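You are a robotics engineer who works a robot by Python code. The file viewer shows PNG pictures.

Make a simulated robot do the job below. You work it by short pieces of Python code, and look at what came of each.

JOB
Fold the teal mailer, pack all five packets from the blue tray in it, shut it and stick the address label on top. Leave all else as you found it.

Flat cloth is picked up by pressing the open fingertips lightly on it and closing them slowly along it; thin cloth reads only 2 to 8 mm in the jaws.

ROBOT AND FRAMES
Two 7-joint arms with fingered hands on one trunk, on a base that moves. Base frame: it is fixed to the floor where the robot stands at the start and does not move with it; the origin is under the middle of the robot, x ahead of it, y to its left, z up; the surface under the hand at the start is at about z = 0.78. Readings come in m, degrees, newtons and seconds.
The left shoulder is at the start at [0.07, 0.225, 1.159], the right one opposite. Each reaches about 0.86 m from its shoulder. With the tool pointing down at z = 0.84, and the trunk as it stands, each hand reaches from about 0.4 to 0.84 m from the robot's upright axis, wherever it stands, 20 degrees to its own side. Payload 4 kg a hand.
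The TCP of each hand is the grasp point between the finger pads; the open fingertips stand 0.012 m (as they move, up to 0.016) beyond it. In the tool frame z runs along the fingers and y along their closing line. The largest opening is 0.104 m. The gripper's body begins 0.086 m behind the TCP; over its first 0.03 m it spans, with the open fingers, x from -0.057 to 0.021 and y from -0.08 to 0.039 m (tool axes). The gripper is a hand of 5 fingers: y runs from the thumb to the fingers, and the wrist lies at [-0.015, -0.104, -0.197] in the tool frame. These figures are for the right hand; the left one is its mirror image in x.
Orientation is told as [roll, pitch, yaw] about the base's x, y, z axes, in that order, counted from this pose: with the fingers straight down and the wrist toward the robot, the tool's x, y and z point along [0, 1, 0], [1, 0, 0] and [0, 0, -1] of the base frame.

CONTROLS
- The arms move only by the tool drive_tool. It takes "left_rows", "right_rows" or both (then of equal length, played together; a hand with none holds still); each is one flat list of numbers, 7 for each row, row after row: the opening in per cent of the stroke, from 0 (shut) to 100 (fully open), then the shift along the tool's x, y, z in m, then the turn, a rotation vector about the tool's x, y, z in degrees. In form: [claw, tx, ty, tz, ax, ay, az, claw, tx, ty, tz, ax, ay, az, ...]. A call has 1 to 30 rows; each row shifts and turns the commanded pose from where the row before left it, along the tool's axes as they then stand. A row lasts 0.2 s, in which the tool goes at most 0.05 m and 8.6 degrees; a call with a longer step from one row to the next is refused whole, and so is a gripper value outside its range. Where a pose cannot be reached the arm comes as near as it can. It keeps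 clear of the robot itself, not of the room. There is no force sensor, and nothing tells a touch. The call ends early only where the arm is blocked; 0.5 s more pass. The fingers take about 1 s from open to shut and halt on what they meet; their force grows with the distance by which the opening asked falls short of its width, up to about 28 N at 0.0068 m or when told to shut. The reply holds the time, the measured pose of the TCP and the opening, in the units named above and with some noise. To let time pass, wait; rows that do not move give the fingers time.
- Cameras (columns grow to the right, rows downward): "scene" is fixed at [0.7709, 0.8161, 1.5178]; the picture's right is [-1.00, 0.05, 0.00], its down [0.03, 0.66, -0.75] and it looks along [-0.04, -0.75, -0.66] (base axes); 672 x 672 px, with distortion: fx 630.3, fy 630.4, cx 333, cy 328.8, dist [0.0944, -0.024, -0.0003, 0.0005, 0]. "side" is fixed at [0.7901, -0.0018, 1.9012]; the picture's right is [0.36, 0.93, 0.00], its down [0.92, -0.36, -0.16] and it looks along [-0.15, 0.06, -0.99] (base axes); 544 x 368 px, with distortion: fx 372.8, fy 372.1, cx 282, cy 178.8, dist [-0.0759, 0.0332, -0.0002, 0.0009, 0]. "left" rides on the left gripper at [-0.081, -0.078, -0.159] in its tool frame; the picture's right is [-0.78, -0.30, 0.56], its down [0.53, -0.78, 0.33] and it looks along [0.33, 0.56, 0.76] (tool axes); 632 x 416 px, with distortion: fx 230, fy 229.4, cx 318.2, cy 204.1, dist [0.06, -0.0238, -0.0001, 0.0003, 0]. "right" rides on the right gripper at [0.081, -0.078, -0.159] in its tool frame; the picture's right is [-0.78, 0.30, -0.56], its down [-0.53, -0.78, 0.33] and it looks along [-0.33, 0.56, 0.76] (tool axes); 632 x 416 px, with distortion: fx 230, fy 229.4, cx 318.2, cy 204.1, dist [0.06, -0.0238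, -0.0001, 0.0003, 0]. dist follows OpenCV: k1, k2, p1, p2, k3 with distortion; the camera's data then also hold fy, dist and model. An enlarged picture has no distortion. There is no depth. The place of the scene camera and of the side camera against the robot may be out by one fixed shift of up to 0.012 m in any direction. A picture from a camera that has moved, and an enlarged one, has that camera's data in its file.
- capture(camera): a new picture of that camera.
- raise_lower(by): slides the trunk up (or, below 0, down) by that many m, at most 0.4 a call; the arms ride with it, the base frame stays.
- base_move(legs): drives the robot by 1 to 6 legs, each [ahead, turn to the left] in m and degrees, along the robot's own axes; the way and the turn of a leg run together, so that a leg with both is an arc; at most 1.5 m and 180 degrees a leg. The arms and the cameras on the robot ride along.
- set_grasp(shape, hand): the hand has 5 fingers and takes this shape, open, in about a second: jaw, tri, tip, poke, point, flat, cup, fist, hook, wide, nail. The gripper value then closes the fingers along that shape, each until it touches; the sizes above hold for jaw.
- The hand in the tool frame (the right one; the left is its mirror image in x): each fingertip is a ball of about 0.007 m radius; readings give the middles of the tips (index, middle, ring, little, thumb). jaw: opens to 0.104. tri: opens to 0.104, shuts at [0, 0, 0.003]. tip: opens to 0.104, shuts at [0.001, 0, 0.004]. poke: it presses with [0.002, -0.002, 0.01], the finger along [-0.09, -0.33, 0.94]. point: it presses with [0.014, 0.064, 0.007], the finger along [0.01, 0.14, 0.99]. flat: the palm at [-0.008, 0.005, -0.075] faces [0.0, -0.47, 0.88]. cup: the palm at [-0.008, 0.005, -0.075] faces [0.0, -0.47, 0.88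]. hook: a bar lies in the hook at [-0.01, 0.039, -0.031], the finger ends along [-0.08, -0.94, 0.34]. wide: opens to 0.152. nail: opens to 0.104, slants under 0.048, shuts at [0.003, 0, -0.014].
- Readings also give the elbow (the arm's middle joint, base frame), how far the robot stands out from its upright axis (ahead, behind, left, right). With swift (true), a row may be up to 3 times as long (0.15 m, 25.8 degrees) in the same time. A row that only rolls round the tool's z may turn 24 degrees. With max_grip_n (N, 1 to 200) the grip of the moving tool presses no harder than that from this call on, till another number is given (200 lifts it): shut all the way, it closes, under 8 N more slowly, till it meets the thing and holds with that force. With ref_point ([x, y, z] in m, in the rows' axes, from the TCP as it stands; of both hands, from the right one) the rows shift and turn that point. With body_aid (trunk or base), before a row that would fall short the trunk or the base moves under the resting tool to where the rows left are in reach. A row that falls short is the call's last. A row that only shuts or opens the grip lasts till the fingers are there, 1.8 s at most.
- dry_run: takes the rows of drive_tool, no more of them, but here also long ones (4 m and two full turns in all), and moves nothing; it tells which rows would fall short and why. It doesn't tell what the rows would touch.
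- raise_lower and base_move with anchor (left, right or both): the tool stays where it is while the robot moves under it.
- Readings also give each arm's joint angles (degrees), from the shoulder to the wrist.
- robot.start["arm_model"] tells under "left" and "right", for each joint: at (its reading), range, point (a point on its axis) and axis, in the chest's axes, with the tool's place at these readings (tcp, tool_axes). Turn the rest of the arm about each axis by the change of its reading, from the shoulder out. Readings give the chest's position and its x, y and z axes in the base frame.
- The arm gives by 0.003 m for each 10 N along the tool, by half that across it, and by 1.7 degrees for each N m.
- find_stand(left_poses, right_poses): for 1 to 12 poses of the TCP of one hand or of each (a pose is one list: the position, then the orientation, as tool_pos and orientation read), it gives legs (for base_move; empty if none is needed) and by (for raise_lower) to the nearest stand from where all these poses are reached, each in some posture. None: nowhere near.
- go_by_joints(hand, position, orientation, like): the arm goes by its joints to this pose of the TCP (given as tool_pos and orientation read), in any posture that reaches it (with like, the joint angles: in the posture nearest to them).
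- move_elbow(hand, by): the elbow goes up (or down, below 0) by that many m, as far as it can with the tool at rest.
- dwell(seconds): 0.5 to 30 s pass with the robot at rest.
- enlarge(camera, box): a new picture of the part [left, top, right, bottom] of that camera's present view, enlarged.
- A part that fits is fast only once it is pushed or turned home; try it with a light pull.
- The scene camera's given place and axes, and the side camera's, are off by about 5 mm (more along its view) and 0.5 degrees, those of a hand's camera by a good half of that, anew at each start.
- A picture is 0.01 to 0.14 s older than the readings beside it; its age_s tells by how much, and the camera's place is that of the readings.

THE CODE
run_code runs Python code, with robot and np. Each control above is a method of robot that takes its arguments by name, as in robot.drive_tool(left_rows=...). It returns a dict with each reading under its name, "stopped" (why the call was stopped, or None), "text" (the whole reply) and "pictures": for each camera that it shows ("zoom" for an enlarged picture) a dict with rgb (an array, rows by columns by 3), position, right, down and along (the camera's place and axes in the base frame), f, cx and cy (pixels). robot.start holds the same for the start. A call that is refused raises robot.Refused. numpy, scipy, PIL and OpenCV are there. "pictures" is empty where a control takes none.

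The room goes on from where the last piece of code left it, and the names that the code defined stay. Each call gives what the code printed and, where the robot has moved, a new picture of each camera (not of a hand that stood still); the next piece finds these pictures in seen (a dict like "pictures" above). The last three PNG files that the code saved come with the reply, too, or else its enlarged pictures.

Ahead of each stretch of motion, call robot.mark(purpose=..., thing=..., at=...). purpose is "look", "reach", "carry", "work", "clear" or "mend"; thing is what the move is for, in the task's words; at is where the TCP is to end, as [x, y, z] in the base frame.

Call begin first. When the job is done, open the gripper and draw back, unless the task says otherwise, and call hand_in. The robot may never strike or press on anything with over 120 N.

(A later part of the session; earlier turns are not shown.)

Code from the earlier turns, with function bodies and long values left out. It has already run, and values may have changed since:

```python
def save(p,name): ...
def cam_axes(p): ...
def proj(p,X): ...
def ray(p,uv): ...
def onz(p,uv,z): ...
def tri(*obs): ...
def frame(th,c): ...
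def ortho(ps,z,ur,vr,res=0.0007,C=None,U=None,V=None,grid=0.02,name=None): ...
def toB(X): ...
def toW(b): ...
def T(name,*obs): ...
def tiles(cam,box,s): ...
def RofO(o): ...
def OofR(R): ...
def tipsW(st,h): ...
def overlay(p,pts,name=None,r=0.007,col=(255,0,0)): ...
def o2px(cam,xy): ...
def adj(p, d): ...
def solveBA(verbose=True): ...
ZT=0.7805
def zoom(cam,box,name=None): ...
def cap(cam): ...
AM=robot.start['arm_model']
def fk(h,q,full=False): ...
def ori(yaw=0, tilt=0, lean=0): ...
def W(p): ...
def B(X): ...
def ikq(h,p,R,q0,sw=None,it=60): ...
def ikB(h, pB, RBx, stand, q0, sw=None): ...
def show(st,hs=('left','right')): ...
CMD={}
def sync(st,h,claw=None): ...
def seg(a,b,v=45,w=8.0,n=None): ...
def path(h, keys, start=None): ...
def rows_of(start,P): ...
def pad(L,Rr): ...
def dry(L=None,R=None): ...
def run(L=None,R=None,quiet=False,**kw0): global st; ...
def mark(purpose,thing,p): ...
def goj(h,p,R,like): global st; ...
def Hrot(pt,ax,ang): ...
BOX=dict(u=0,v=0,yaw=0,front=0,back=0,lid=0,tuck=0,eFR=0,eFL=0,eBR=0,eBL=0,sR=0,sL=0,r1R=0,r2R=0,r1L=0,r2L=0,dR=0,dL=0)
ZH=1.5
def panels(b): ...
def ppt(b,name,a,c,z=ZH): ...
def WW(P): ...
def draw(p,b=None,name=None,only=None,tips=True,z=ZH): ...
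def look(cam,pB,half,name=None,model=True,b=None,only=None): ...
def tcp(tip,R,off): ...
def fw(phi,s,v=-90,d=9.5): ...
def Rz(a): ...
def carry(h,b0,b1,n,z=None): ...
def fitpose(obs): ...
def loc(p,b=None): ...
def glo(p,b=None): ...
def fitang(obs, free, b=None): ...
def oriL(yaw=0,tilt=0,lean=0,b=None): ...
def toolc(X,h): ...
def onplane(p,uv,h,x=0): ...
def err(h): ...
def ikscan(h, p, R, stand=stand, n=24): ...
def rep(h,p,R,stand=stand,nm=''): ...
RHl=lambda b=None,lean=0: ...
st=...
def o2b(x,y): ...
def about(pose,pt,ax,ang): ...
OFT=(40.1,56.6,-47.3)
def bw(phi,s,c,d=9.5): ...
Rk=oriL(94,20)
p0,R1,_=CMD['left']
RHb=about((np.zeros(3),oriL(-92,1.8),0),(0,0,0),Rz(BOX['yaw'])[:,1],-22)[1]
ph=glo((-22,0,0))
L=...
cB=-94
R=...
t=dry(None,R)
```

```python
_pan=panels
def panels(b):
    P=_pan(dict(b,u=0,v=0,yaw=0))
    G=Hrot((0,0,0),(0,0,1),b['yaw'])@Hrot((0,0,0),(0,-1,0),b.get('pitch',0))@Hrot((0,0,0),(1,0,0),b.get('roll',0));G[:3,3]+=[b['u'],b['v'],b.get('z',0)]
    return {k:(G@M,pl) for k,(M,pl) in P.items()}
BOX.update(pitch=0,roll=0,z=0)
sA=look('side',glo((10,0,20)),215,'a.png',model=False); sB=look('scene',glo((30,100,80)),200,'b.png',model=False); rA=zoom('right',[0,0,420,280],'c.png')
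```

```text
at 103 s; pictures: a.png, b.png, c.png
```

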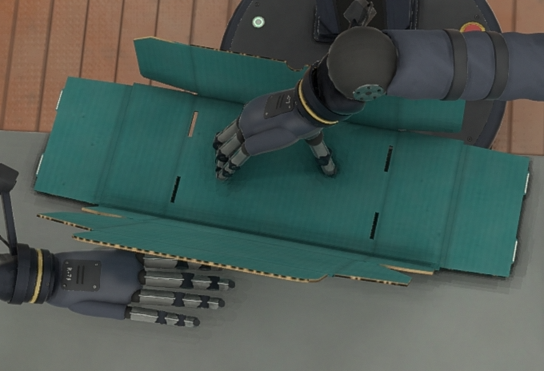

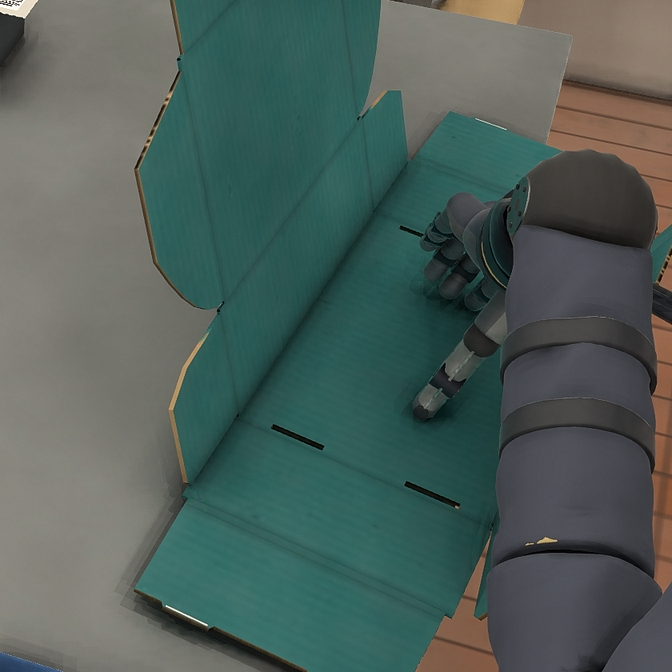

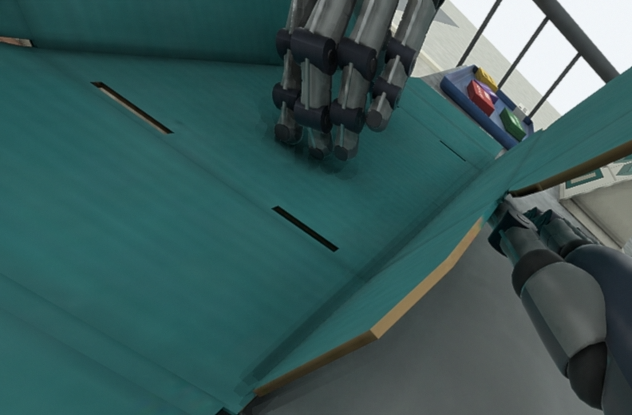

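```python
BOX.update(back=80,front=65)
BOX.update(fitang([(sA,(194,124),'base',-43.3,-121.7,3),(sA,(175.5,189.5),'base',43.3,-121.7,3),(sA,(389,159),'base',-43.3,121.7,3),(sA,(374,226),'base',43.3,121.7,3),
(sB,(298,437),'base',43.3,121.7,3),(sB,(432,495),'base',-43.3,121.7,3),(rA,(132,108),'base',-43.3,-121.7,3),(rA,(306,228),'base',43.3,-121.7,3),
(sB,(220,309),'back',160,122),(sB,(360,117),'back',160,-122),(sB,(179,62),'lid',319,118),(sA,(134,40),'eFR',-141.5,-202.5),(sA,(37,215),'dR',288,-186.5),(sA,(409,283),'dL',288,186.5)],['u','v','yaw','pitch','roll','z','back','lid','front']))
print([np.round(loc(t),1) for t in B(tipsW(st,'left'))]);print([np.round(loc(t),1) for t in B(tipsW(st,'right'))])
```

```text
{'u': np.float64(-111.1), 'v': np.float64(-36.6), 'yaw': np.float64(-7.1), 'pitch': np.float64(5.2), 'roll': np.float64(0.5), 'z': np.float64(2.3), 'back': np.float64(68.7), 'lid': np.float64(-0.0), 'front': np.float64(68.5)} res mm [-1.1 -1.1 -0.2 -1.  -0.5 -0.3  0.3 -0.5 -0.3  0.5 -0.2  1.1  1.8  0.8  0.8 -0.1  0.6 -0.5 -0.3  1.   0.9 -0.2 -0.7 -0.6 -0.6 -0.5 -0.1  1.4]
[array([-12.9, -66.1,  10.4]), array([  3.9, -64.9,  15.5]), array([ 18.3, -64. ,  25.7]), array([ 25.3, -60.6,  48.6]), array([-15.2,  54.7,  13.6])]
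[array([131.6, -37.2,  56.9]), array([152. , -21.5,  54.7]), array([174.3, -28.5,  56. ]), array([201.7, -49.3,  60.4]), array([115.1, -83.4,  65.5])]
at 103 s; pictures: none, as the robot has not moved
```

```python
def bw(phi,s,c,zh=1.5,d=6.0):
    a=np.radians(phi); return (81.5+s*np.cos(a)+d*np.sin(a),c,zh+s*np.sin(a)-d*np.cos(a))
keys=[]
for phi,s,c,zh,yw in [(73,74,-72,11,103),(75,88,-58,10,106),(81,96,-44,9,109),(90,96,-34,6,110),(99,92,-32,3,110),(108,86,-32,1.5,110)]:
    Rk=oriL(yw,20); keys.append((tcp(glo(bw(phi,s,c,zh)),Rk,OFT),Rk,100,30))
R=path('right',keys)
p0,R1,_=CMD['left']; ax=R1[:,1]*np.array([1,1,0]); 
fin=about((p0,R1,100),p0,-ax,-15); fin=about(fin,p0,np.cross(ax,[0,0,1.]),0.7)
print(fin[1][:,2],np.round([loc(fin[0]+fin[1]@np.array(t)*1000) for t in robot.start['left_fingertips']],1))
L=path('left',[(p0+[1,0,-1.5],fin[1],100,None,4)])
t=dry(L,R)
if 'every row' in t and fin[1][0,2]>0.55:
    mark('work','back wall of the teal mailer',R[-1][0]); run(L,R); print(st['right_fingertips'][4],st['left_fingertips'])
    b=dict(BOX,back=108,pitch=0,z=0,roll=0); look('side',glo((0,0,40)),240,'a.png',b=b); look('scene',glo((30,0,100)),260,'b.png',b=b)
```

```text
[ 0.5988 -0.063  -0.7984] [[ -7.5 -61.5   0.6]
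 [  7.5 -61.9  10.5]
 [ 18.2 -62.1  23.3]
 [ 19.2 -58.4  47.2]
 [ -9.6  54.5   2.2]]
dry 6 rows: every row is in reach
left fingertips at the last pose, as now bent (base frame): [[0.375, -0.091, 0.782], [0.39, -0.096, 0.791], [0.398, -0.102, 0.804], [0.401, -0.099, 0.828], [0.435, 0.014, 0.78]]
right fingertips at the last pose, as now bent (base frame): [[0.487, -0.061, 0.858], [0.511, -0.055, 0.856], [0.53, -0.069, 0.858], [0.547, -0.098, 0.861], [0.449, -0.098, 0.865]]
left tcp [-119.7  -40.    11.2] z [ 0.601 -0.07  -0.796] y [-0.068 -0.997  0.037] w 0.0919 q [20.6, 29.7, -70.3, 130.0, 9.0, -58.4, -23.4] el [-281.  371.  103.]
   tips [[-126.4, -97.6, 8.2], [-112.3, -100.3, 17.0], [-101.3, -100.7, 30.2], [-99.9, -96.9, 54.0], [-113.0, 17.7, 9.5]]
right tcp [  -7.6 -102.7   23.8] z [-0.084  0.335 -0.938] y [-0.205  0.916  0.345] w 0.0962 q [83.9, 43.8, -119.0, 88.9, -19.8, 45.8, 73.9] el [-143. -442.  342.]
   tips [[-36.6, -26.2, 80.1], [-17.2, -9.3, 78.0], [5.5, -14.9, 79.1], [34.1, -34.0, 83.3], [-53.8, -74.9, 89.0]]
   err [-1.5 -0.3  7.7] [-0.5 -0.2  0. ]
   err [-0.   0.3  2.5] [ 0.1  0.5 -0.1]
[0.0394, 0.0575, -0.048] [[-0.0053, 0.0577, 0.0024], [0.0113, 0.0598, 0.004], [0.028, 0.0599, 0.0002], [0.0434, 0.0569, -0.0182], [0.0024, -0.0581, 0.0013]]
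at 105 s; pictures: scene, right, left, side, a.png, b.png
```

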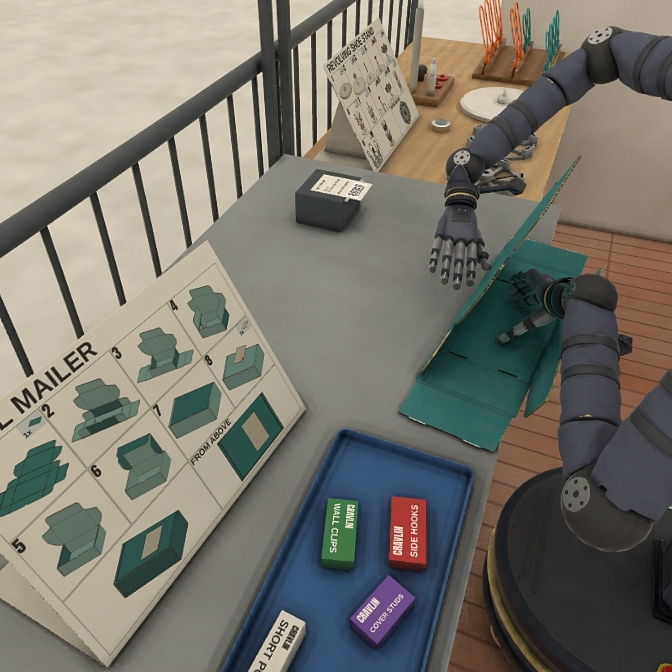

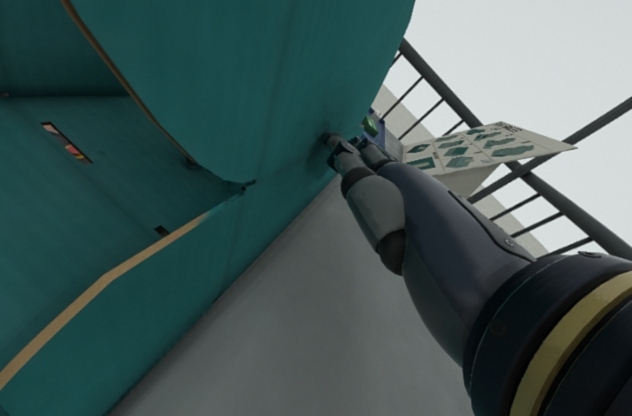

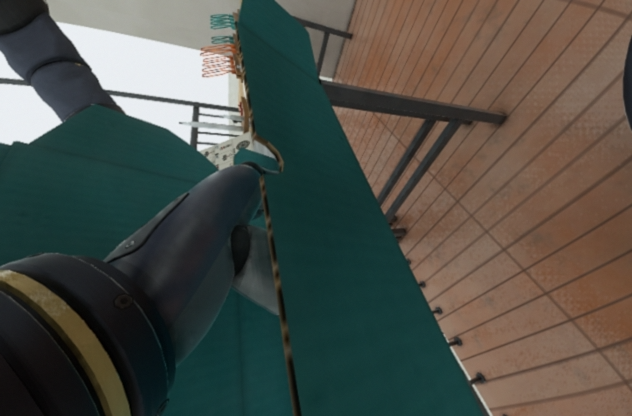

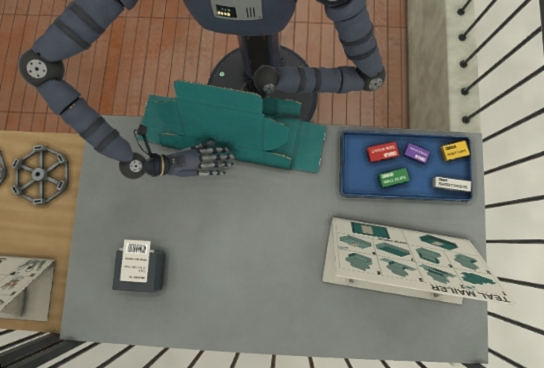

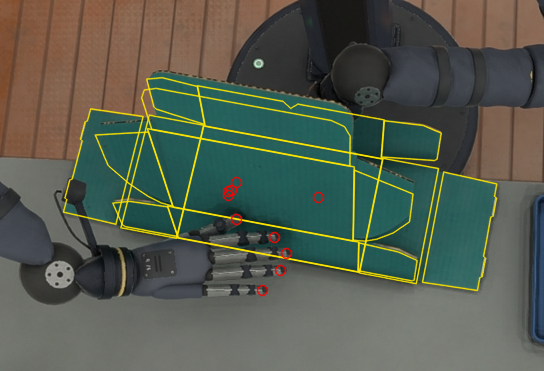

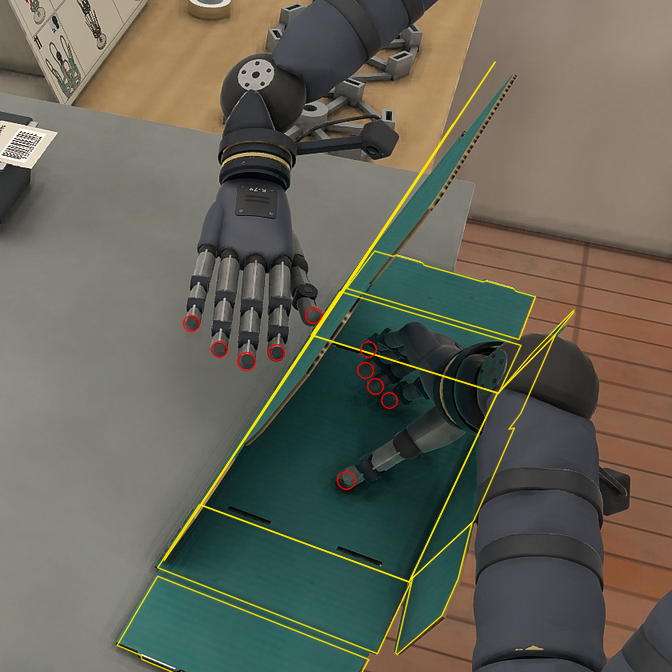

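```python
Rk=oriL(110,20)
R=path('right',[(tcp(glo(bw(phi,s,-26,1.5,8)),Rk,OFT),Rk,100,30) for phi,s in [(116,79),(124,74),(131,71),(137,70),(139,70)]])
mark('work','back wall of the teal mailer',R[-1][0]); run(None,R); print(st['right_fingertips'][4],st['left_fingertips'],err('left')); print(st['text'][:120])
b=dict(BOX,back=135,pitch=0,z=0,roll=0); look('side',glo((0,0,40)),240,'a.png',b=b); look('scene',glo((30,0,100)),260,'b.png',b=b);
```

```text
right tcp [-32.9 -94.5  -5.3] z [-0.098  0.354 -0.93 ] y [-0.201  0.908  0.367] w 0.0962 q [79.3, 43.6, -118.6, 90.3, -19.7, 42.8, 71.3] el [-145. -441.  323.]
   tips [[-61.2, -19.1, 53.0], [-42.0, -2.1, 50.9], [-19.3, -7.7, 51.6], [9.5, -26.8, 55.0], [-79.1, -68.4, 63.1]]
   err [ 0.4 -0.7  5. ] [1.2 1.3 0. ]
[0.0404, 0.0581, -0.0499] [[-0.0054, 0.0537, 0.0036], [0.0113, 0.0598, 0.004], [0.028, 0.0599, 0.0002], [0.0422, 0.0574, -0.0191], [0.0008, -0.0583, 0.0011]] [-0.7223 -2.5117 10.3   ]
time: 106.8
left_tool_pos: [0.4057, -0.0414, 0.7943]
left_orientation: [37.8, -2.4, -119.4]
left_width: 0.0934
left_shap
at 107 s; pictures: scene, right, side, a.png, b.png
```

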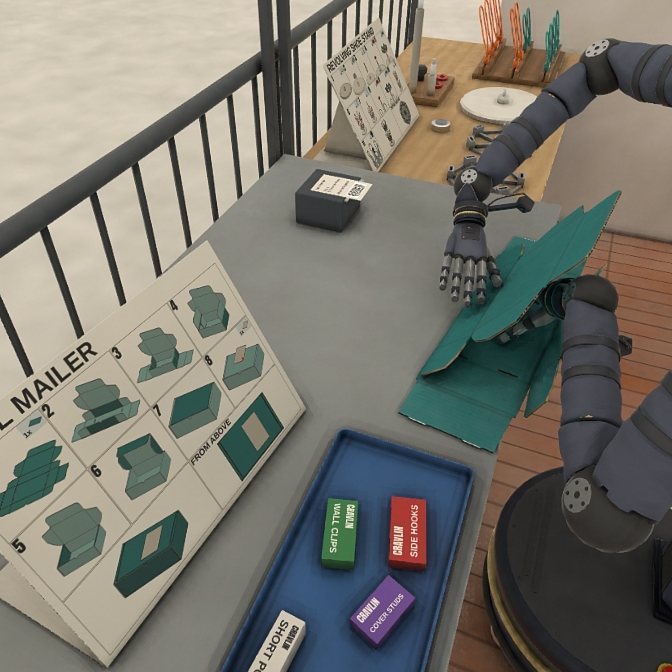

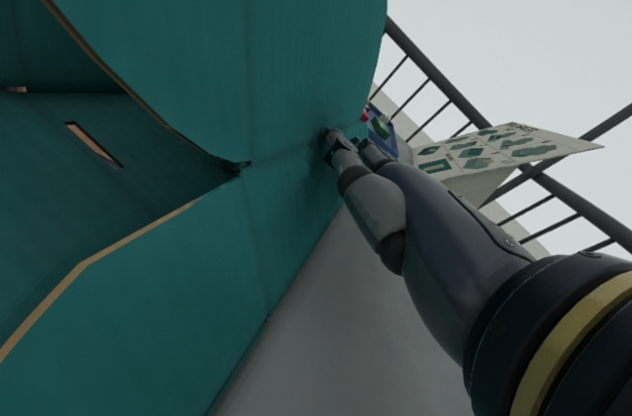

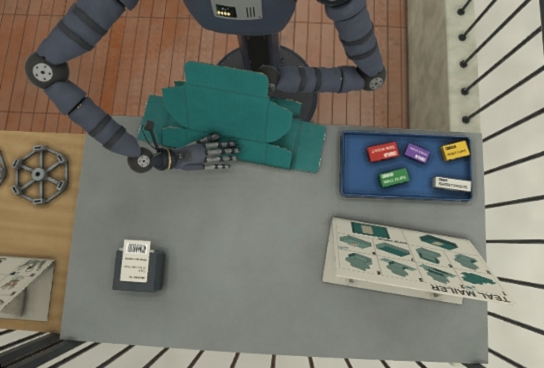

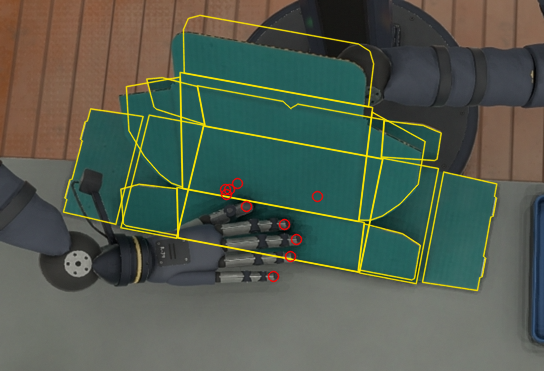

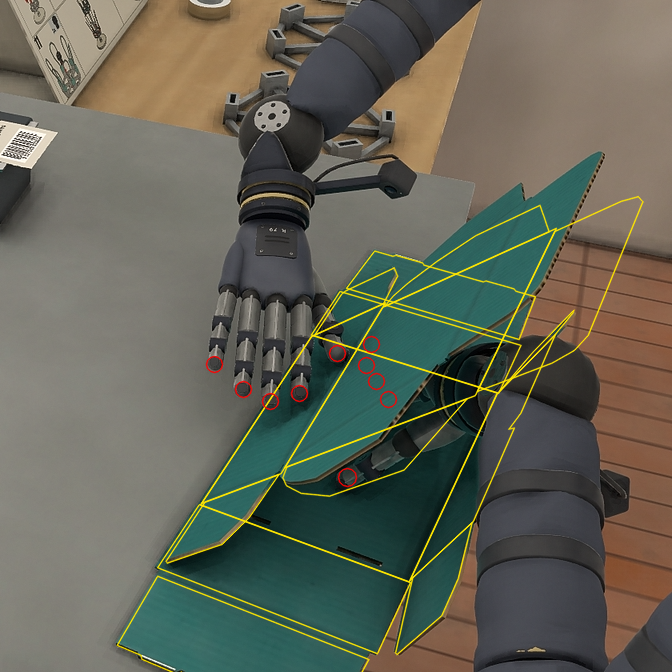

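```python
st=robot.dwell(seconds=5); print(err('right'),st['right_fingertips'][4],err('left'))
R=path('right',[(tcp(glo(bw(phi,s,c,1.5,9.5)),oriL(yw,20),OFT),oriL(yw,20),100,30) for phi,s,c,yw in [(122,71,-30,110),(104,72,-42,108),(86,72,-58,105),(68,72,-78,102),(55,74,-102,100)]]+[(tcp(glo((150,-140,56)),oriL(98,20),OFT),oriL(98,20),100,40),(tcp(glo((150,-290,75)),oriL(90,20),OFT),oriL(90,20),100,45)])
t=dry(None,R)
if 'every row' in t:
    mark('clear','back wall of the teal mailer',R[-1][0]); run(None,R)
    sA=look('side',glo((30,0,40)),240,'a.png',model=False); sB=look('scene',glo((60,50,100)),250,'b.png',model=False); rA=zoom('right',[100,0,520,280],'c.png')
```

```text
[-1.9468  0.4945  7.044 ] [0.0392, 0.0566, -0.0463] [-2.4743 -2.777   9.8   ]
dry 13 rows: every row is in reach
right fingertips at the last pose, as now bent (base frame): [[0.435, -0.342, 0.848], [0.461, -0.344, 0.846], [0.473, -0.364, 0.848], [0.48, -0.397, 0.851], [0.389, -0.365, 0.856]]
right tcp [  36.1 -383.1   11.3] z [ 0.039  0.34  -0.94 ] y [0.113 0.933 0.342] w 0.0962 q [78.1, 61.2, -116.8, 59.3, -11.7, 71.0, 60.6] el [-223. -503.  335.]
   tips [[34.2, -301.1, 67.3], [58.1, -291.6, 65.2], [77.6, -304.6, 66.6], [98.2, -332.1, 71.0], [0.7, -342.4, 74.1]]
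   err [-0.9  1.5  0.1] [0.  0.1 0.3]
at 119 s; pictures: scene, right, side, a.png, b.png, c.png
```

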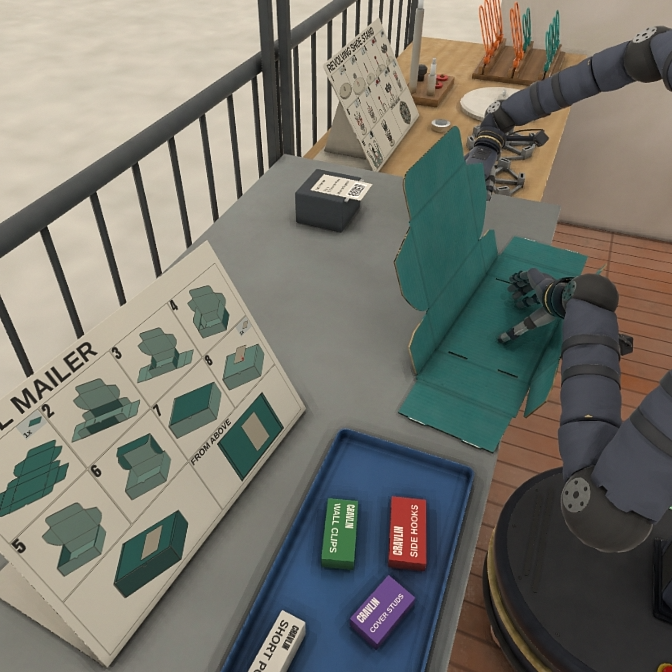

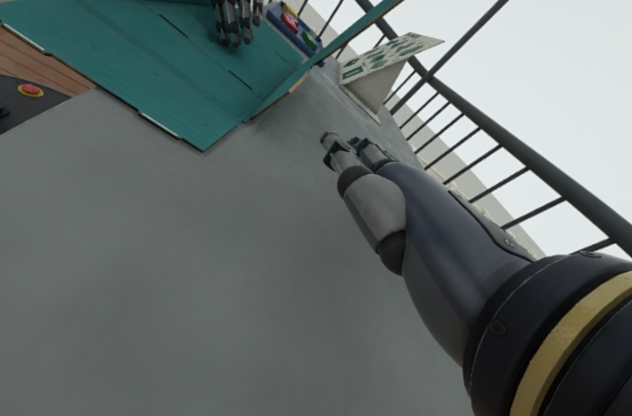

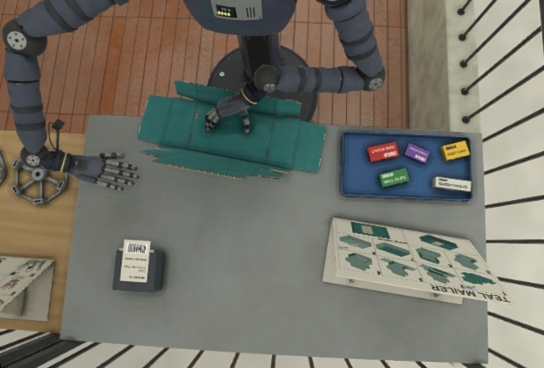

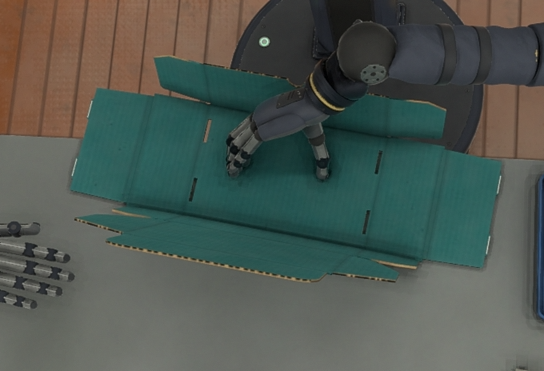

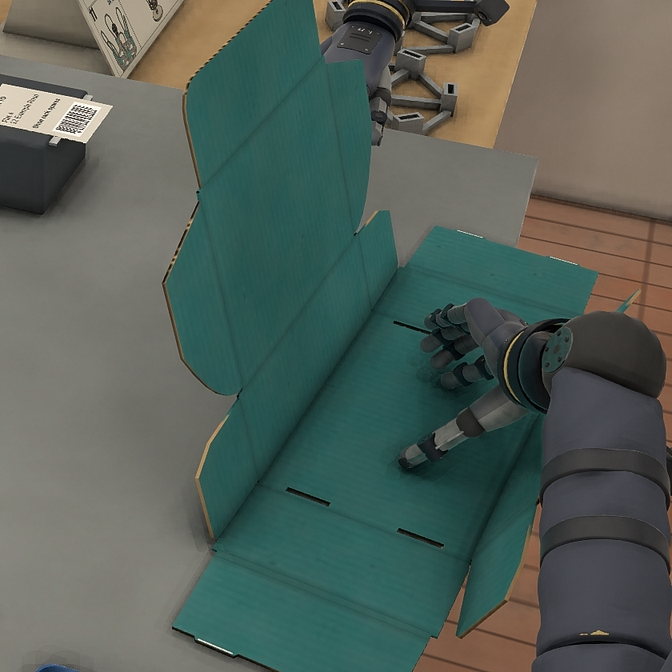

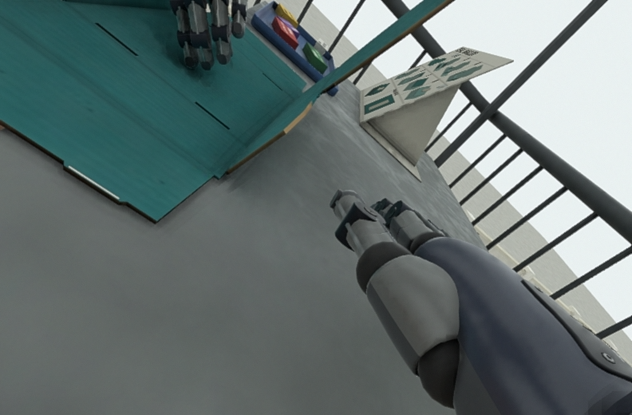

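```python
BOX.update(pitch=0,roll=0,z=0,back=70,eBR=0,eBL=0)
BOX.update(fitang([(sA,(208,131),'base',-43.3,-121.7,3),(sA,(193,189),'base',43.3,-121.7,3),(sA,(378,162),'base',-43.3,121.7,3),(sA,(366,222),'base',43.3,121.7,3),
(sB,(308,497),'base',43.3,121.7,3),(sB,(421,538),'base',-43.3,121.7,3),(rA,(116,39),'base',-43.3,-121.7,3),(rA,(212,115),'base',43.3,-121.7,3),
(sB,(238,396),'back',160,122),(sB,(356,233),'back',160,-122),(sB,(198,196),'lid',319,118),(sA,(153,58),'eFR',-141.5,-202.5),(sA,(204,65),'front',-159.5,-125.5),(sA,(74,219),'dR',288,-186.5),(sA,(398,280),'dL',288,186.5),(sA,(446,110),'eFL',-141.5,202.5),(sA,(111,210),'eBR',141.5,-202.5),(sA,(416,267),'eBL',141.5,202.5)],['u','v','yaw','back','lid','front','eFR','eFL','eBR','eBL']))
```

```text
{'u': np.float64(-110.7), 'v': np.float64(-36.0), 'yaw': np.float64(-7.2), 'back': np.float64(71.0), 'lid': np.float64(1.4), 'front': np.float64(70.0), 'eFR': np.float64(-8.5), 'eFL': np.float64(-11.3), 'eBR': np.float64(-1.8), 'eBL': np.float64(-0.4)} res mm [-0.9 -1.8  0.1 -0.2  0.9 -0.2  0.2 -0.2  0.1 -0.  -0.1  0.4  1.6 -0.1  1.2  0.4  0.9 -1.2 -0.6  1.8  0.8 -1.2 -0.4 -0.3 -1.1 -0.4  0.  -0.3 -1.6  1.   0.5
 -0.   1.3  0.1  0.8  0.2]
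at 119 s; pictures: none, as the robot has not moved
```

```python
mark('reach','right front ear of the teal mailer',glo((-100,-170,60)))
st=robot.raise_lower(by=0.12,anchor='left'); print(st['stopped'],st['chest position']); show(st)
print('left err',err('left'))
st=robot.set_grasp(shape='tip',hand='right'); sync(st,'right',100); print(st['right_fingertips'])
stand=(-461.5,0,0,st['chest position'][2]*1000)
```

```text
None [0.1101, 0.1426, 1.2799]
left tcp [-120.3  -42.3   13.2] z [ 0.602 -0.078 -0.795] y [-0.073 -0.996  0.042] w 0.0908 q [13.4, 29.0, -72.5, 110.7, 0.6, -37.2, -23.2] el [-318.  371.  213.]
   tips [[-125.4, -94.2, 7.7], [-113.3, -102.6, 19.4], [-102.3, -102.9, 32.5], [-101.5, -99.1, 56.5], [-114.8, 13.2, 9.8]]
right tcp [  35.4 -381.7  130.9] z [ 0.039  0.34  -0.94 ] y [0.113 0.933 0.342] w 0.0962 q [77.1, 61.1, -115.7, 58.8, -12.1, 71.1, 60.6] el [-225. -505.  452.]
   tips [[33.5, -299.6, 186.9], [57.4, -290.2, 184.8], [76.9, -303.1, 186.2], [97.5, -330.7, 190.6], [0.1, -341.0, 193.7]]
left err [-2.1118 -2.6079  9.7   ]
[[0.0002, 0.0553, 0.0037], [-0.0092, -0.0034, -0.0442], [-0.0248, -0.0081, -0.0504], [-0.038, -0.0082, -0.0553], [0.009, -0.0519, 0.0041]]
at 122 s; pictures: scene, right, side
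```

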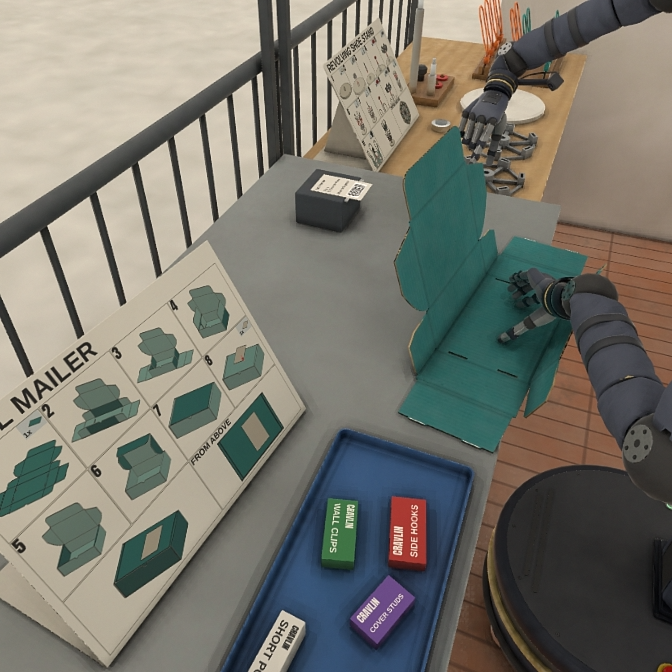

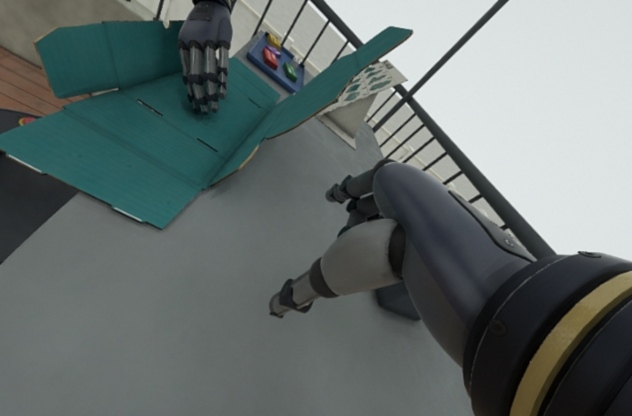

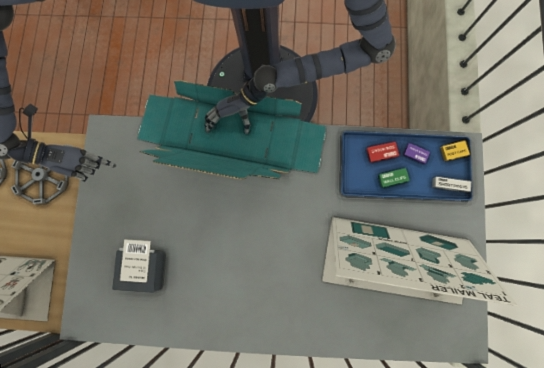

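```python
def ear_pt(name,eps,s,r,d=9.5,b=None):
    b=dict(BOX if b is None else b); b[name]=eps
    sa=-1 if name[1]=='F' else 1; sc=-1 if name[2]=='R' else 1
    return ppt(b,name,sa*(81.5+s),sc*(125.5+r),ZH-d)
OT60=(0.5,-38.2,3.0)
RHu=oriL(-90,0.7); ph=glo((5,58,0)); p0,R1,_=CMD['left']
L=path('left',[(p0+[0,0,18],R1,100,10),(ph+[0,0,26],RHu,100,20),(ph+[0,0,20],RHu,100,8)])
Rk=oriL(45,12); e0=ear_pt('eFR',-8.5,50,58,d=17)
R=path('right',[(tcp(e0+[0,-25,85],Rk,OT60),Rk,60,40),(tcp(e0+[0,0,35],Rk,OT60),Rk,60,25),(tcp(e0,Rk,OT60),Rk,60,18)])
sweepF=[(-8,50,45,12),(10,50,45,12),(30,49,43,10),(50,48,40,7),(70,47,35,4),(90,45,29,2),(108,41,23,0),(124,36,18,0),(138,32,15,0),(148,30,15,0),(152,30,15,0)]
R2=path('right',[(tcp(ear_pt('eFR',e,s,58),oriL(ps,tl),OT60),oriL(ps,tl),60,30) for e,s,ps,tl in sweepF],start=R[-1])
t=dry(L,R+R2)
if 'every row' in t:
    mark('reach','right front ear of the teal mailer',R[-1][0]); run(L,R); print(st['right_fingertips'])
    look('side',glo((-30,-100,40)),160,'a.png'); draw(zoom('right',[100,60,520,400]),name='b.png',only=['front','eFR','base'])
```

```text
dry 24 rows: right hand would fall short: row 8 (row 8: joint 4 at its end (1 is at the shoulder); short by 0.028 m and 4.0 degrees; another posture of the arm reaches the last pose; with body_aid the robot looks for a place from which the rows are in reach)
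left fingertips at the last pose, as now bent (base frame): [[0.418, -0.033, 0.799], [0.429, -0.048, 0.799], [0.443, -0.058, 0.803], [0.457, -0.063, 0.822], [0.482, 0.055, 0.801]]
right fingertips at the last pose, as now bent (base frame): [[0.416, -0.104, 0.823], [0.357, -0.095, 0.872], [0.348, -0.109, 0.88], [0.344, -0.12, 0.886], [0.306, -0.07, 0.8
at 124 s; pictures: scene, side
```

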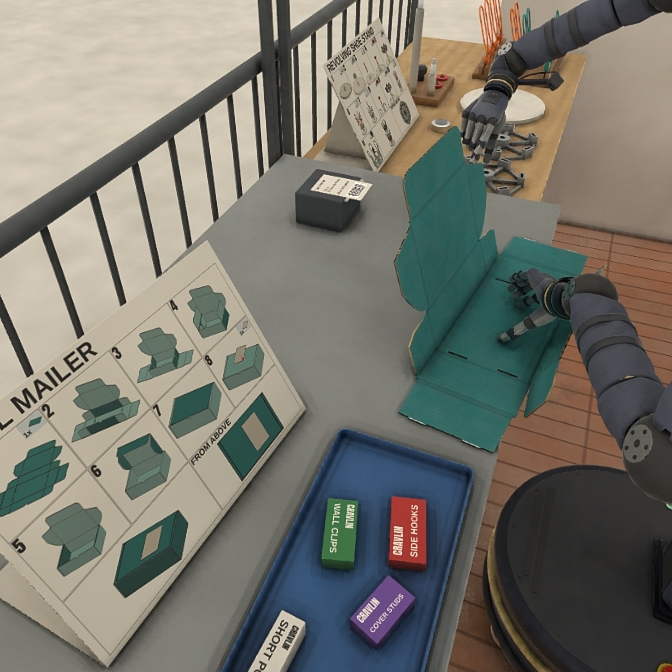

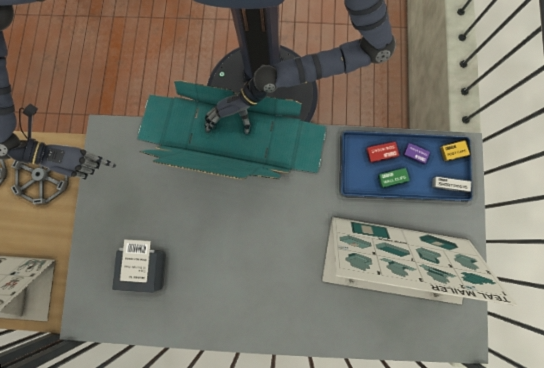

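```python
Rk=oriL(50,12); ec=Rz(BOX['yaw'])[:,1]
R=path('right',[(tcp(glo((-40,-310,75)),oriL(62,14),OT60),oriL(62,14),60,40),(tcp(e0-55*ec+[0,0,6],Rk,OT60),Rk,60,30),(tcp(e0,Rk,OT60),Rk,60,20)])
sweepF[0]=(-8,50,50,12);sweepF[1]=(10,50,48,12)
R2=path('right',[(tcp(ear_pt('eFR',e,s,58),oriL(ps,tl),OT60),oriL(ps,tl),60,30) for e,s,ps,tl in sweepF],start=R[-1])
t=dry(L,R+R2)
if 'every row' in t:
    mark('reach','right front ear of the teal mailer',R[-1][0]); run(L,R); print(st['right_fingertips'])
    look('side',glo((-30,-100,40)),160,'a.png'); draw(zoom('right',[100,60,520,400]),name='b.png',only=['front','eFR','base'])
```

```text
dry 24 rows: right hand would fall short: row 19, 20, 21, 22 (row 19: joint 3, 5 at its end (1 is at the shoulder); short by 0.016 m and 5.0 degrees; another posture of the arm reaches the last pose; with body_aid the robot looks for a place from which the rows are in reach)
left fingertips at the last pose, as now bent (base frame): [[0.418, -0.033, 0.799], [0.429, -0.048, 0.799], [0.443, -0.058, 0.803], [0.457, -0.063, 0.822], [0.482, 0.055, 0.801]]
right fingertips at the last pose, as now bent (base frame): [[0.416, -0.105, 0.822], [0.356, -0.095, 0.872], [0.348, -0.109, 0.88], [0.344, -0.12, 0.886], [
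at 126 s; pictures: scene, side
```

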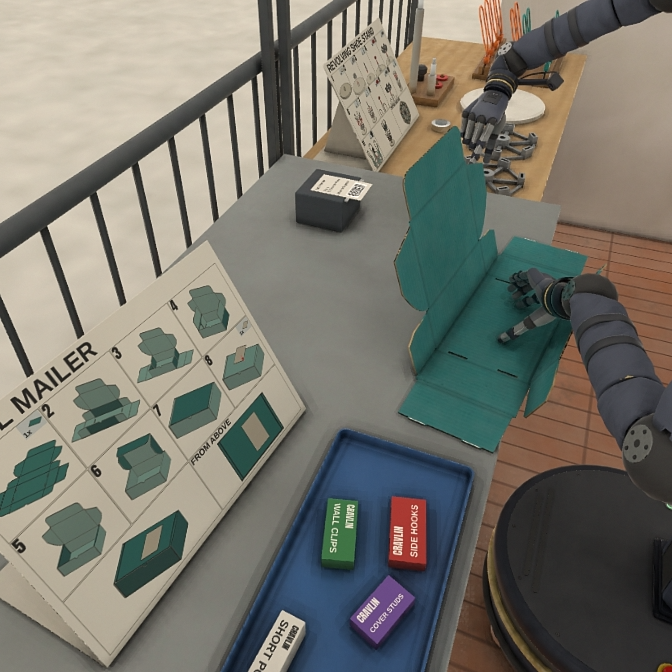

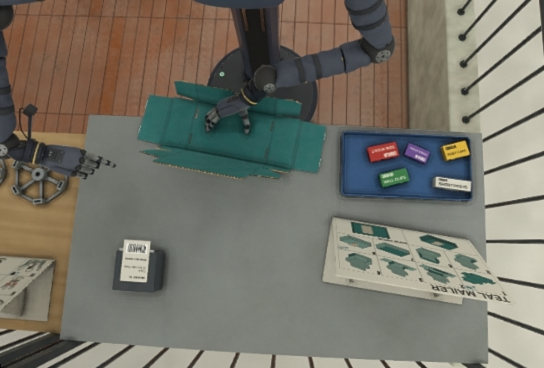

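```python
def qpath(h,q0,q1,n=8):
    c=np.array([stand[0],stand[1],stand[3]-ZT*1000]); Rc=Rz(stand[2]); out=[]
    for f in np.linspace(0,1,n+1):
        t,Rt,P,_=fk(h,np.array(q0)+(np.array(q1)-np.array(q0))*f,True); out.append((Rc@t*1000+c,Rc@Rt,Rc@P[3]*1000+c))
    return out
Rw=oriL(62,14); pw=tcp(glo((-30,-320,95)),Rw,OT60)
qn=st['right_joint angles']
for sw in ([10,50,-50,100,0,0,0],[20,60,-70,100,0,0,0],[30,70,-85,100,0,0,0]):
  for q0 in ([20,60,-60,100,-40,30,70],[20,60,-60,100,80,-30,-30]):
    q,e,el=ikB('right',pw,Rw,stand,q0,np.array(sw,float)); print(np.round(q),round(e,4),np.round(el))
    print('    ',np.round([loc(x[0]) for x in qpath('right',qn,q,4)]).tolist())
for P in (R[-1],R2[4],R2[7],R2[-1]): rep('right',P[0],P[1],stand)
```

```text
[  4.  97. -62. 120.  17.  17.  33.] 0.0 [-384. -554.  524.]
     [[190.0, -325.0, 131.0], [136.0, -298.0, 92.0], [88.0, -294.0, 84.0], [41.0, -296.0, 92.0], [-12.0, -288.0, 107.0]]
[  52.   97. -106.  120.  164.  -16. -125.] 0.0511 [-410. -555.  506.]
     [[190.0, -325.0, 131.0], [263.0, -317.0, 169.0], [248.0, -398.0, 131.0], [119.0, -400.0, 67.0], [-15.0, -295.0, 101.0]]
[ 17.  97. -74. 120.  10.  16.  39.] 0.0 [-392. -555.  519.]
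     [[190.0, -325.0, 131.0], [137.0, -302.0, 93.0], [88.0, -293.0, 83.0], [40.0, -292.0, 91.0], [-12.0, -288.0, 107.0]]
[  58.   97. -111.  120.  164.  -16. -123.] 0.0351 [-413. -555.  504.]
     [[190.0, -325.0, 131.0], [264.0, -318.0, 172.0], [250.0, -399.0, 135.0], [121.0, -401.0, 70.0], [-14.0, -293.0, 103.0]]
[ 29.  96. -85. 120.   4.  16.  44.] 0.0 [-398. -555.  515.]
     [[190.0, -325.0, 131.0], [138.0, -306.0, 95.0], [88.0, -296.0, 84.0], [39.0, -292.0, 90.0], [-12.0, -288.0, 107.0]]
[  63.   97. -116.  120.  164.  -16. -121.] 0.0203 [-416. -555.  502.]
     [[190.0, -325.0, 131.0], [265.0, -320.0, 175.0], [252.0, -401.0, 139.0], [122.0, -401.0, 72.0], [-14.0, -291.0, 105.0]]
 right [-228. -175.   51.] (11, array([  30.,   74., -108.,  133.,  -47.,  -36.,   89.]), array([-342., -536.,  401.]))
 right [-145. -166.   69.] (9, array([  42.,   65., -101.,  135.,   -9.,  -52.,   77.]), array([-290., -516.,  380.]))
 right [-129. -124.   57.] (13, array([-24.,  12., -21., 131.,  -7., -69.,  14.]), array([-506., -285.,  195.]))
 right [-141. -102.   45.] (15, array([-29.,   2., -21., 129., -15., -65.,  12.]), array([-533., -231.,  200.]))
at 126 s; pictures: none, as the robot has not moved
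```

```python
def simq(h,q,P):
    c=np.array([stand[0],stand[1],stand[3]-ZT*1000]); Rc=Rz(stand[2]); lo,hi=np.array(AM[h]['range']).T; out=[]
    for p,Rk,_ in P:
        q,e=ikq(h,Rc.T@(p-c)/1000,Rc.T@Rk,q,None,30); out.append((q,e,np.minimum(q-lo,hi-q).min()))
    return out
stw=(pw,Rw,100)
Rk=oriL(50,12)
RA=path('right',[(tcp(e0-55*ec+[0,0,6],Rk,OT60),Rk,60,30),(tcp(e0,Rk,OT60),Rk,60,20)],start=stw)
for q0 in ([4,97,-62,120,17,17,33],[-5,80,-50,120,40,20,10],[-10,65,-35,120,60,25,-10],[10,70,-55,120,50,20,0]):
    q,e,el=ikB('right',pw,Rw,stand,q0); o=simq('right',q,RA+R2); print(np.round(q),np.round(el),'min margin',round(min(x[2] for x in o)),max(x[1] for x in o).round(4)); print('   ',[np.round(o[i][0]).tolist() for i in (len(RA)-1,len(RA)+5,-1)])
    print('    ',np.round([loc(x[0]) for x in qpath('right',qn,q,4)]).tolist())
```

```text
[  4.  97. -62. 120.  17.  17.  33.] [-384. -554.  524.] min margin 0 0.0929
    [[23.0, 74.0, -99.0, 133.0, 134.0, 35.0, -93.0], [61.0, 56.0, -121.0, 135.0, 164.0, 63.0, -88.0], [-0.0, 36.0, -56.0, 129.0, 164.0, 77.0, -122.0]]
     [[190.0, -325.0, 131.0], [136.0, -298.0, 92.0], [88.0, -294.0, 84.0], [41.0, -296.0, 92.0], [-12.0, -288.0, 107.0]]
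[ -9.  98. -50. 120.  25.  18.  26.] [-374. -554.  530.] min margin 0 0.0931
    [[10.0, 74.0, -86.0, 133.0, 137.0, 32.0, -98.0], [57.0, 57.0, -116.0, 135.0, 164.0, 63.0, -92.0], [-1.0, 36.0, -55.0, 129.0, 164.0, 76.0, -123.0]]
     [[190.0, -325.0, 131.0], [134.0, -297.0, 91.0], [88.0, -299.0, 86.0], [44.0, -304.0, 95.0], [-12.0, -288.0, 107.0]]
[-26. 102. -36. 120.  38.  20.  14.] [-354. -551.  542.] min margin 0 0.0932
    [[-4.0, 74.0, -70.0, 133.0, 141.0, 29.0, -104.0], [54.0, 58.0, -112.0, 135.0, 164.0, 62.0, -94.0], [-2.0, 36.0, -55.0, 129.0, 164.0, 76.0, -123.0]]
     [[190.0, -325.0, 131.0], [133.0, -299.0, 93.0], [89.0, -313.0, 91.0], [48.0, -321.0, 102.0], [-12.0, -288.0, 107.0]]
[  3.  97. -61. 120.  17.  17.  33.] [-383. -554.  525.] min margin 0 0.0929
    [[22.0, 74.0, -98.0, 133.0, 134.0, 35.0, -94.0], [60.0, 56.0, -120.0, 135.0, 164.0, 63.0, -89.0], [-0.0, 36.0, -56.0, 129.0, 164.0, 76.0, -122.0]]
     [[190.0, -325.0, 131.0], [135.0, -298.0, 92.0], [88.0, -294.0, 84.0], [42.0, -296.0, 92.0], [-12.0, -288.0, 107.0]]
at 126 s; pictures: none, as the robot has not moved
```

```python
Rw=oriL(48,12); pw=tcp(e0-62*ec+[0,0,14],Rw,OT60); stw=(pw,Rw,100)
RA=path('right',[(tcp(e0-30*ec+[0,0,4],Rk,OT60),Rk,60,9),(tcp(e0,Rk,OT60),Rk,60,15)],start=stw)
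for q0 in ([0,75,-70,133,-40,-20,80],[-20,75,-50,133,-40,-20,80],[20,75,-90,133,-60,-20,90]):
    q,e,el=ikB('right',pw,Rw,stand,q0); o=simq('right',q,RA+R2); print(np.round(q),e,np.round(el),'min margin',round(min(x[2] for x in o)),max(x[1] for x in o).round(4)); print('   ',[np.round(o[i][0]).tolist() for i in (len(RA)-1,len(RA)+5,-1)])
    for x in qpath('right',qn,q,6): print('      tcp',np.round(loc(x[0])),'idx',np.round(loc(x[0]+x[1]@[0,58,3])),'th',np.round(loc(x[0]+x[1]@[0,-58,3])),'cam',np.round(loc(x[0]+x[1]@[81,-78,-159])))
```

```text
[-15.  86. -62. 133. -62. -26. 103.] 3.675034867120635e-08 [-393. -553.  456.] min margin 9 0.0
    [[-7.0, 73.0, -67.0, 133.0, -38.0, -29.0, 74.0], [13.0, 57.0, -67.0, 134.0, -1.0, -61.0, 60.0], [10.0, 41.0, -68.0, 129.0, -10.0, -78.0, 68.0]]
      tcp [ 190. -325.  131.] idx [ 190. -270.  148.] th [ 190. -379.  108.] cam [ 110. -454.  254.]
      tcp [ 118. -307.   44.] idx [ 126. -251.   55.] th [ 110. -362.   27.] cam [  43. -414.  188.]
      tcp [  47. -293.   -9.] idx [  62. -237.   -4.] th [  32. -348.  -20.] cam [ -29. -377.  149.]
      tcp [ -12. -279.  -30.] idx [   8. -225.  -29.] th [ -33. -333.  -37.] cam [ -97. -343.  133.]
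      tcp [ -56. -263.  -23.] idx [ -29. -212.  -23.] th [ -83. -314.  -29.] cam [-154. -310.  138.]
      tcp [ -83. -243.    9.] idx [ -51. -195.   12.] th [-116. -290.    1.] cam [-199. -277.  162.]
      tcp [ -97. -215.   65.] idx [ -59. -173.   74.] th [-135. -257.   50.] cam [-231. -242.  204.]
[-36.  84. -39. 133. -60. -24. 100.] 3.317264145937702e-08 [-406. -552.  453.] min margin 9 0.0
    [[-20.0, 71.0, -52.0, 133.0, -32.0, -26.0, 66.0], [4.0, 55.0, -56.0, 134.0, 0.0, -60.0, 53.0], [2.0, 38.0, -59.0, 129.0, -12.0, -77.0, 61.0]]
      tcp [ 190. -325.  131.] idx [ 190. -270.  148.] th [ 190. -379.  108.] cam [ 110. -454.  254.]
      tcp [ 114. -298.   40.] idx [ 122. -242.   53.] th [ 106. -353.   22.] cam [  39. -409.  182.]
      tcp [  41. -280.  -12.] idx [  56. -224.   -4.] th [  25. -334.  -26.] cam [ -36. -371.  142.]
      tcp [ -19. -268.  -31.] idx [   3. -214.  -27.] th [ -41. -320.  -41.] cam [-104. -337.  129.]
      tcp [ -61. -257.  -22.] idx [ -32. -207.  -20.] th [ -89. -307.  -30.] cam [-160. -307.  138.]
      tcp [ -85. -242.   11.] idx [ -52. -195.   14.] th [-119. -288.    1.] cam [-202. -276.  163.]
      tcp [ -97. -215.   65.] idx [ -59. -173.   74.] th [-135. -257.   50.] cam [-231. -242.  204.]
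[ 11.  86. -88. 133. -63. -28. 105.] 5.299656976537114e-07 [-383. -553.  459.] min margin 9 0.0
    [[14.0, 74.0, -90.0, 133.0, -44.0, -33.0, 84.0], [31.0, 60.0, -86.0, 134.0, -3.0, -61.0, 72.0], [26.0, 44.0, -85.0, 129.0, -7.0, -80.0, 81.0]]
      tcp [ 190. -325.  131.] idx [ 190. -270.  148.] th [ 190. -379.  108.] cam [ 110. -454.  254.]
      tcp [ 124. -316.   49.] idx [ 131. -259.   58.] th [ 116. -372.   34.] cam [  48. -419.  196.]
      tcp [  56. -306.   -4.] idx [  69. -249.   -1.] th [  43. -362.  -12.] cam [ -20. -384.  158.]
      tcp [  -3. -291.  -27.] idx [  15. -236.  -28.] th [ -22. -346.  -31.] cam [ -87. -349.  139.]
      tcp [ -49. -270.  -22.] idx [ -25. -218.  -24.] th [ -75. -323.  -26.] cam [-147. -314.  140.]
      tcp [ -81. -244.    9.] idx [ -49. -196.   11.] th [-112. -293.    1.] cam [-196. -278.  162.]
      tcp [ -97. -215.   65.] idx [ -59. -173.   74.] th [-135. -257.   50.] cam [-231. -242.  204.]
at 126 s; pictures: none, as the robot has not moved
```

```python
import itertools, io, contextlib
def dryq(L=None,R=None):
    with contextlib.redirect_stdout(io.StringIO()): return dry(L,R)
Rk=oriL(50,12); good=[]
for (a,c,z),yw,tl,ln in itertools.product([(-20,-300,75),(20,-270,100)],[35,50,65],[0,15,30],[-15,0,15]):
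    Rv=oriL(yw,tl,ln)
    Rc_=path('right',[(tcp(glo((a,c,z)),Rv,OT60),Rv,60,45),(tcp(e0-55*ec+[0,0,6],Rk,OT60),Rk,60,35),(tcp(e0,Rk,OT60),Rk,60,20)])
    t=dryq(None,Rc_+R2)
    if 'every row' in t: good.append((len(Rc_),a,c,z,yw,tl,ln))
print(sorted(good))
```

```text
[(12, -20, -300, 75, 65, 15, 0), (12, -20, -300, 75, 65, 15, 15), (12, -20, -300, 75, 65, 30, -15), (12, -20, -300, 75, 65, 30, 0), (12, -20, -300, 75, 65, 30, 15), (12, 20, -270, 100, 65, 15, 0), (12, 20, -270, 100, 65, 15, 15), (12, 20, -270, 100, 65, 30, 0), (13, -20, -300, 75, 50, 15, 15), (13, -20, -300, 75, 50, 30, 15), (13, 20, -270, 100, 65, 15, -15), (13, 20, -270, 100, 65, 30, -15), (13, 20, -270, 100, 65, 30, 15), (14, 20, -270, 100, 50, 15, -15), (14, 20, -270, 100, 50, 15, 0), (14, 20, -270, 100, 50, 15, 15), (14, 20, -270, 100, 50, 30, -15), (14, 20, -270, 100, 50, 30, 0), (14, 20, -270, 100, 50, 30, 15), (15, -20, -300, 75, 35, 15, -15), (15, 20, -270, 100, 35, 15, 0), (16, 20, -270, 100, 35, 15, -15), (16, 20, -270, 100, 35, 15, 15), (16, 20, -270, 100, 35, 30, 0), (16, 20, -270, 100, 35, 30, 15)]
at 130 s; pictures: scene, side
```

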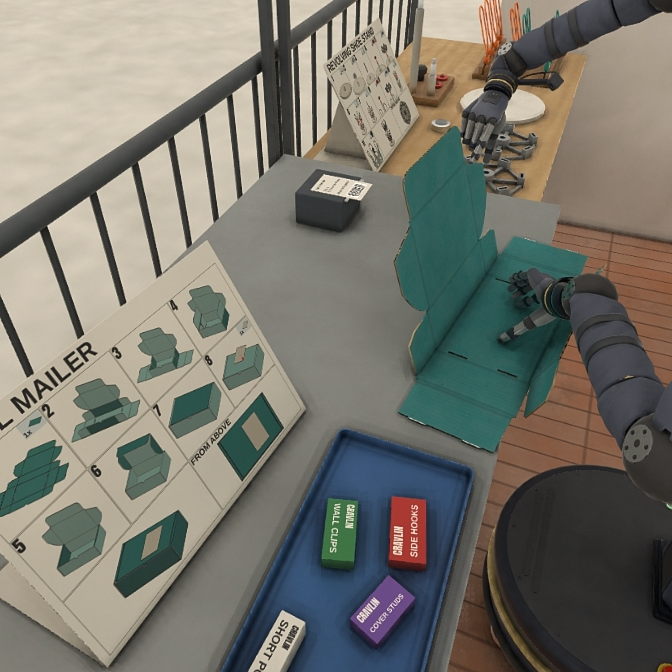

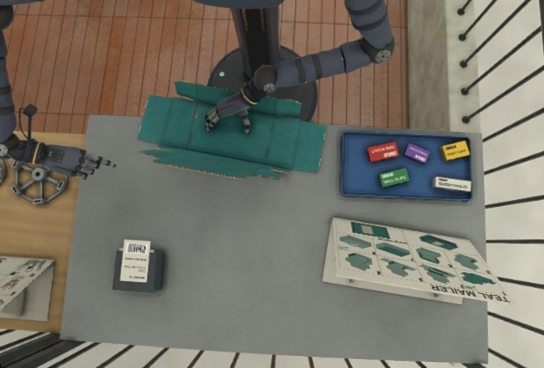

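```python
Rv=oriL(65,24,0)
R=path('right',[(tcp(glo((-20,-305,75)),Rv,OT60),Rv,60,45),(tcp(e0-55*ec+[0,0,6],Rk,OT60),Rk,60,35),(tcp(e0,Rk,OT60),Rk,60,20)])
t=dry(L,R+R2)
if 'every row' in t:
    mark('reach','right front ear of the teal mailer',R[-1][0]); run(L,R); print(st['right_fingertips'])
    look('side',glo((-30,-100,40)),160,'a.png'); draw(zoom('right',[100,60,520,400]),name='b.png',only=['front','eFR','base'])
```

```text
dry 23 rows: right hand would fall short: row 18, 19, 20, 21 (row 18: joint 3, 5 at its end (1 is at the shoulder); short by 0.016 m and 5.0 degrees; another posture of the arm reaches the last pose; with body_aid the robot looks for a place from which the rows are in reach)
left fingertips at the last pose, as now bent (base frame): [[0.418, -0.033, 0.799], [0.429, -0.048, 0.799], [0.443, -0.058, 0.803], [0.457, -0.063, 0.822], [0.482, 0.055, 0.801]]
right fingertips at the last pose, as now bent (base frame): [[0.417, -0.105, 0.823], [0.357, -0.095, 0.872], [0.348, -0.109, 0.88], [0.344, -0.12, 0.886], [
at 132 s; pictures: scene, side
```

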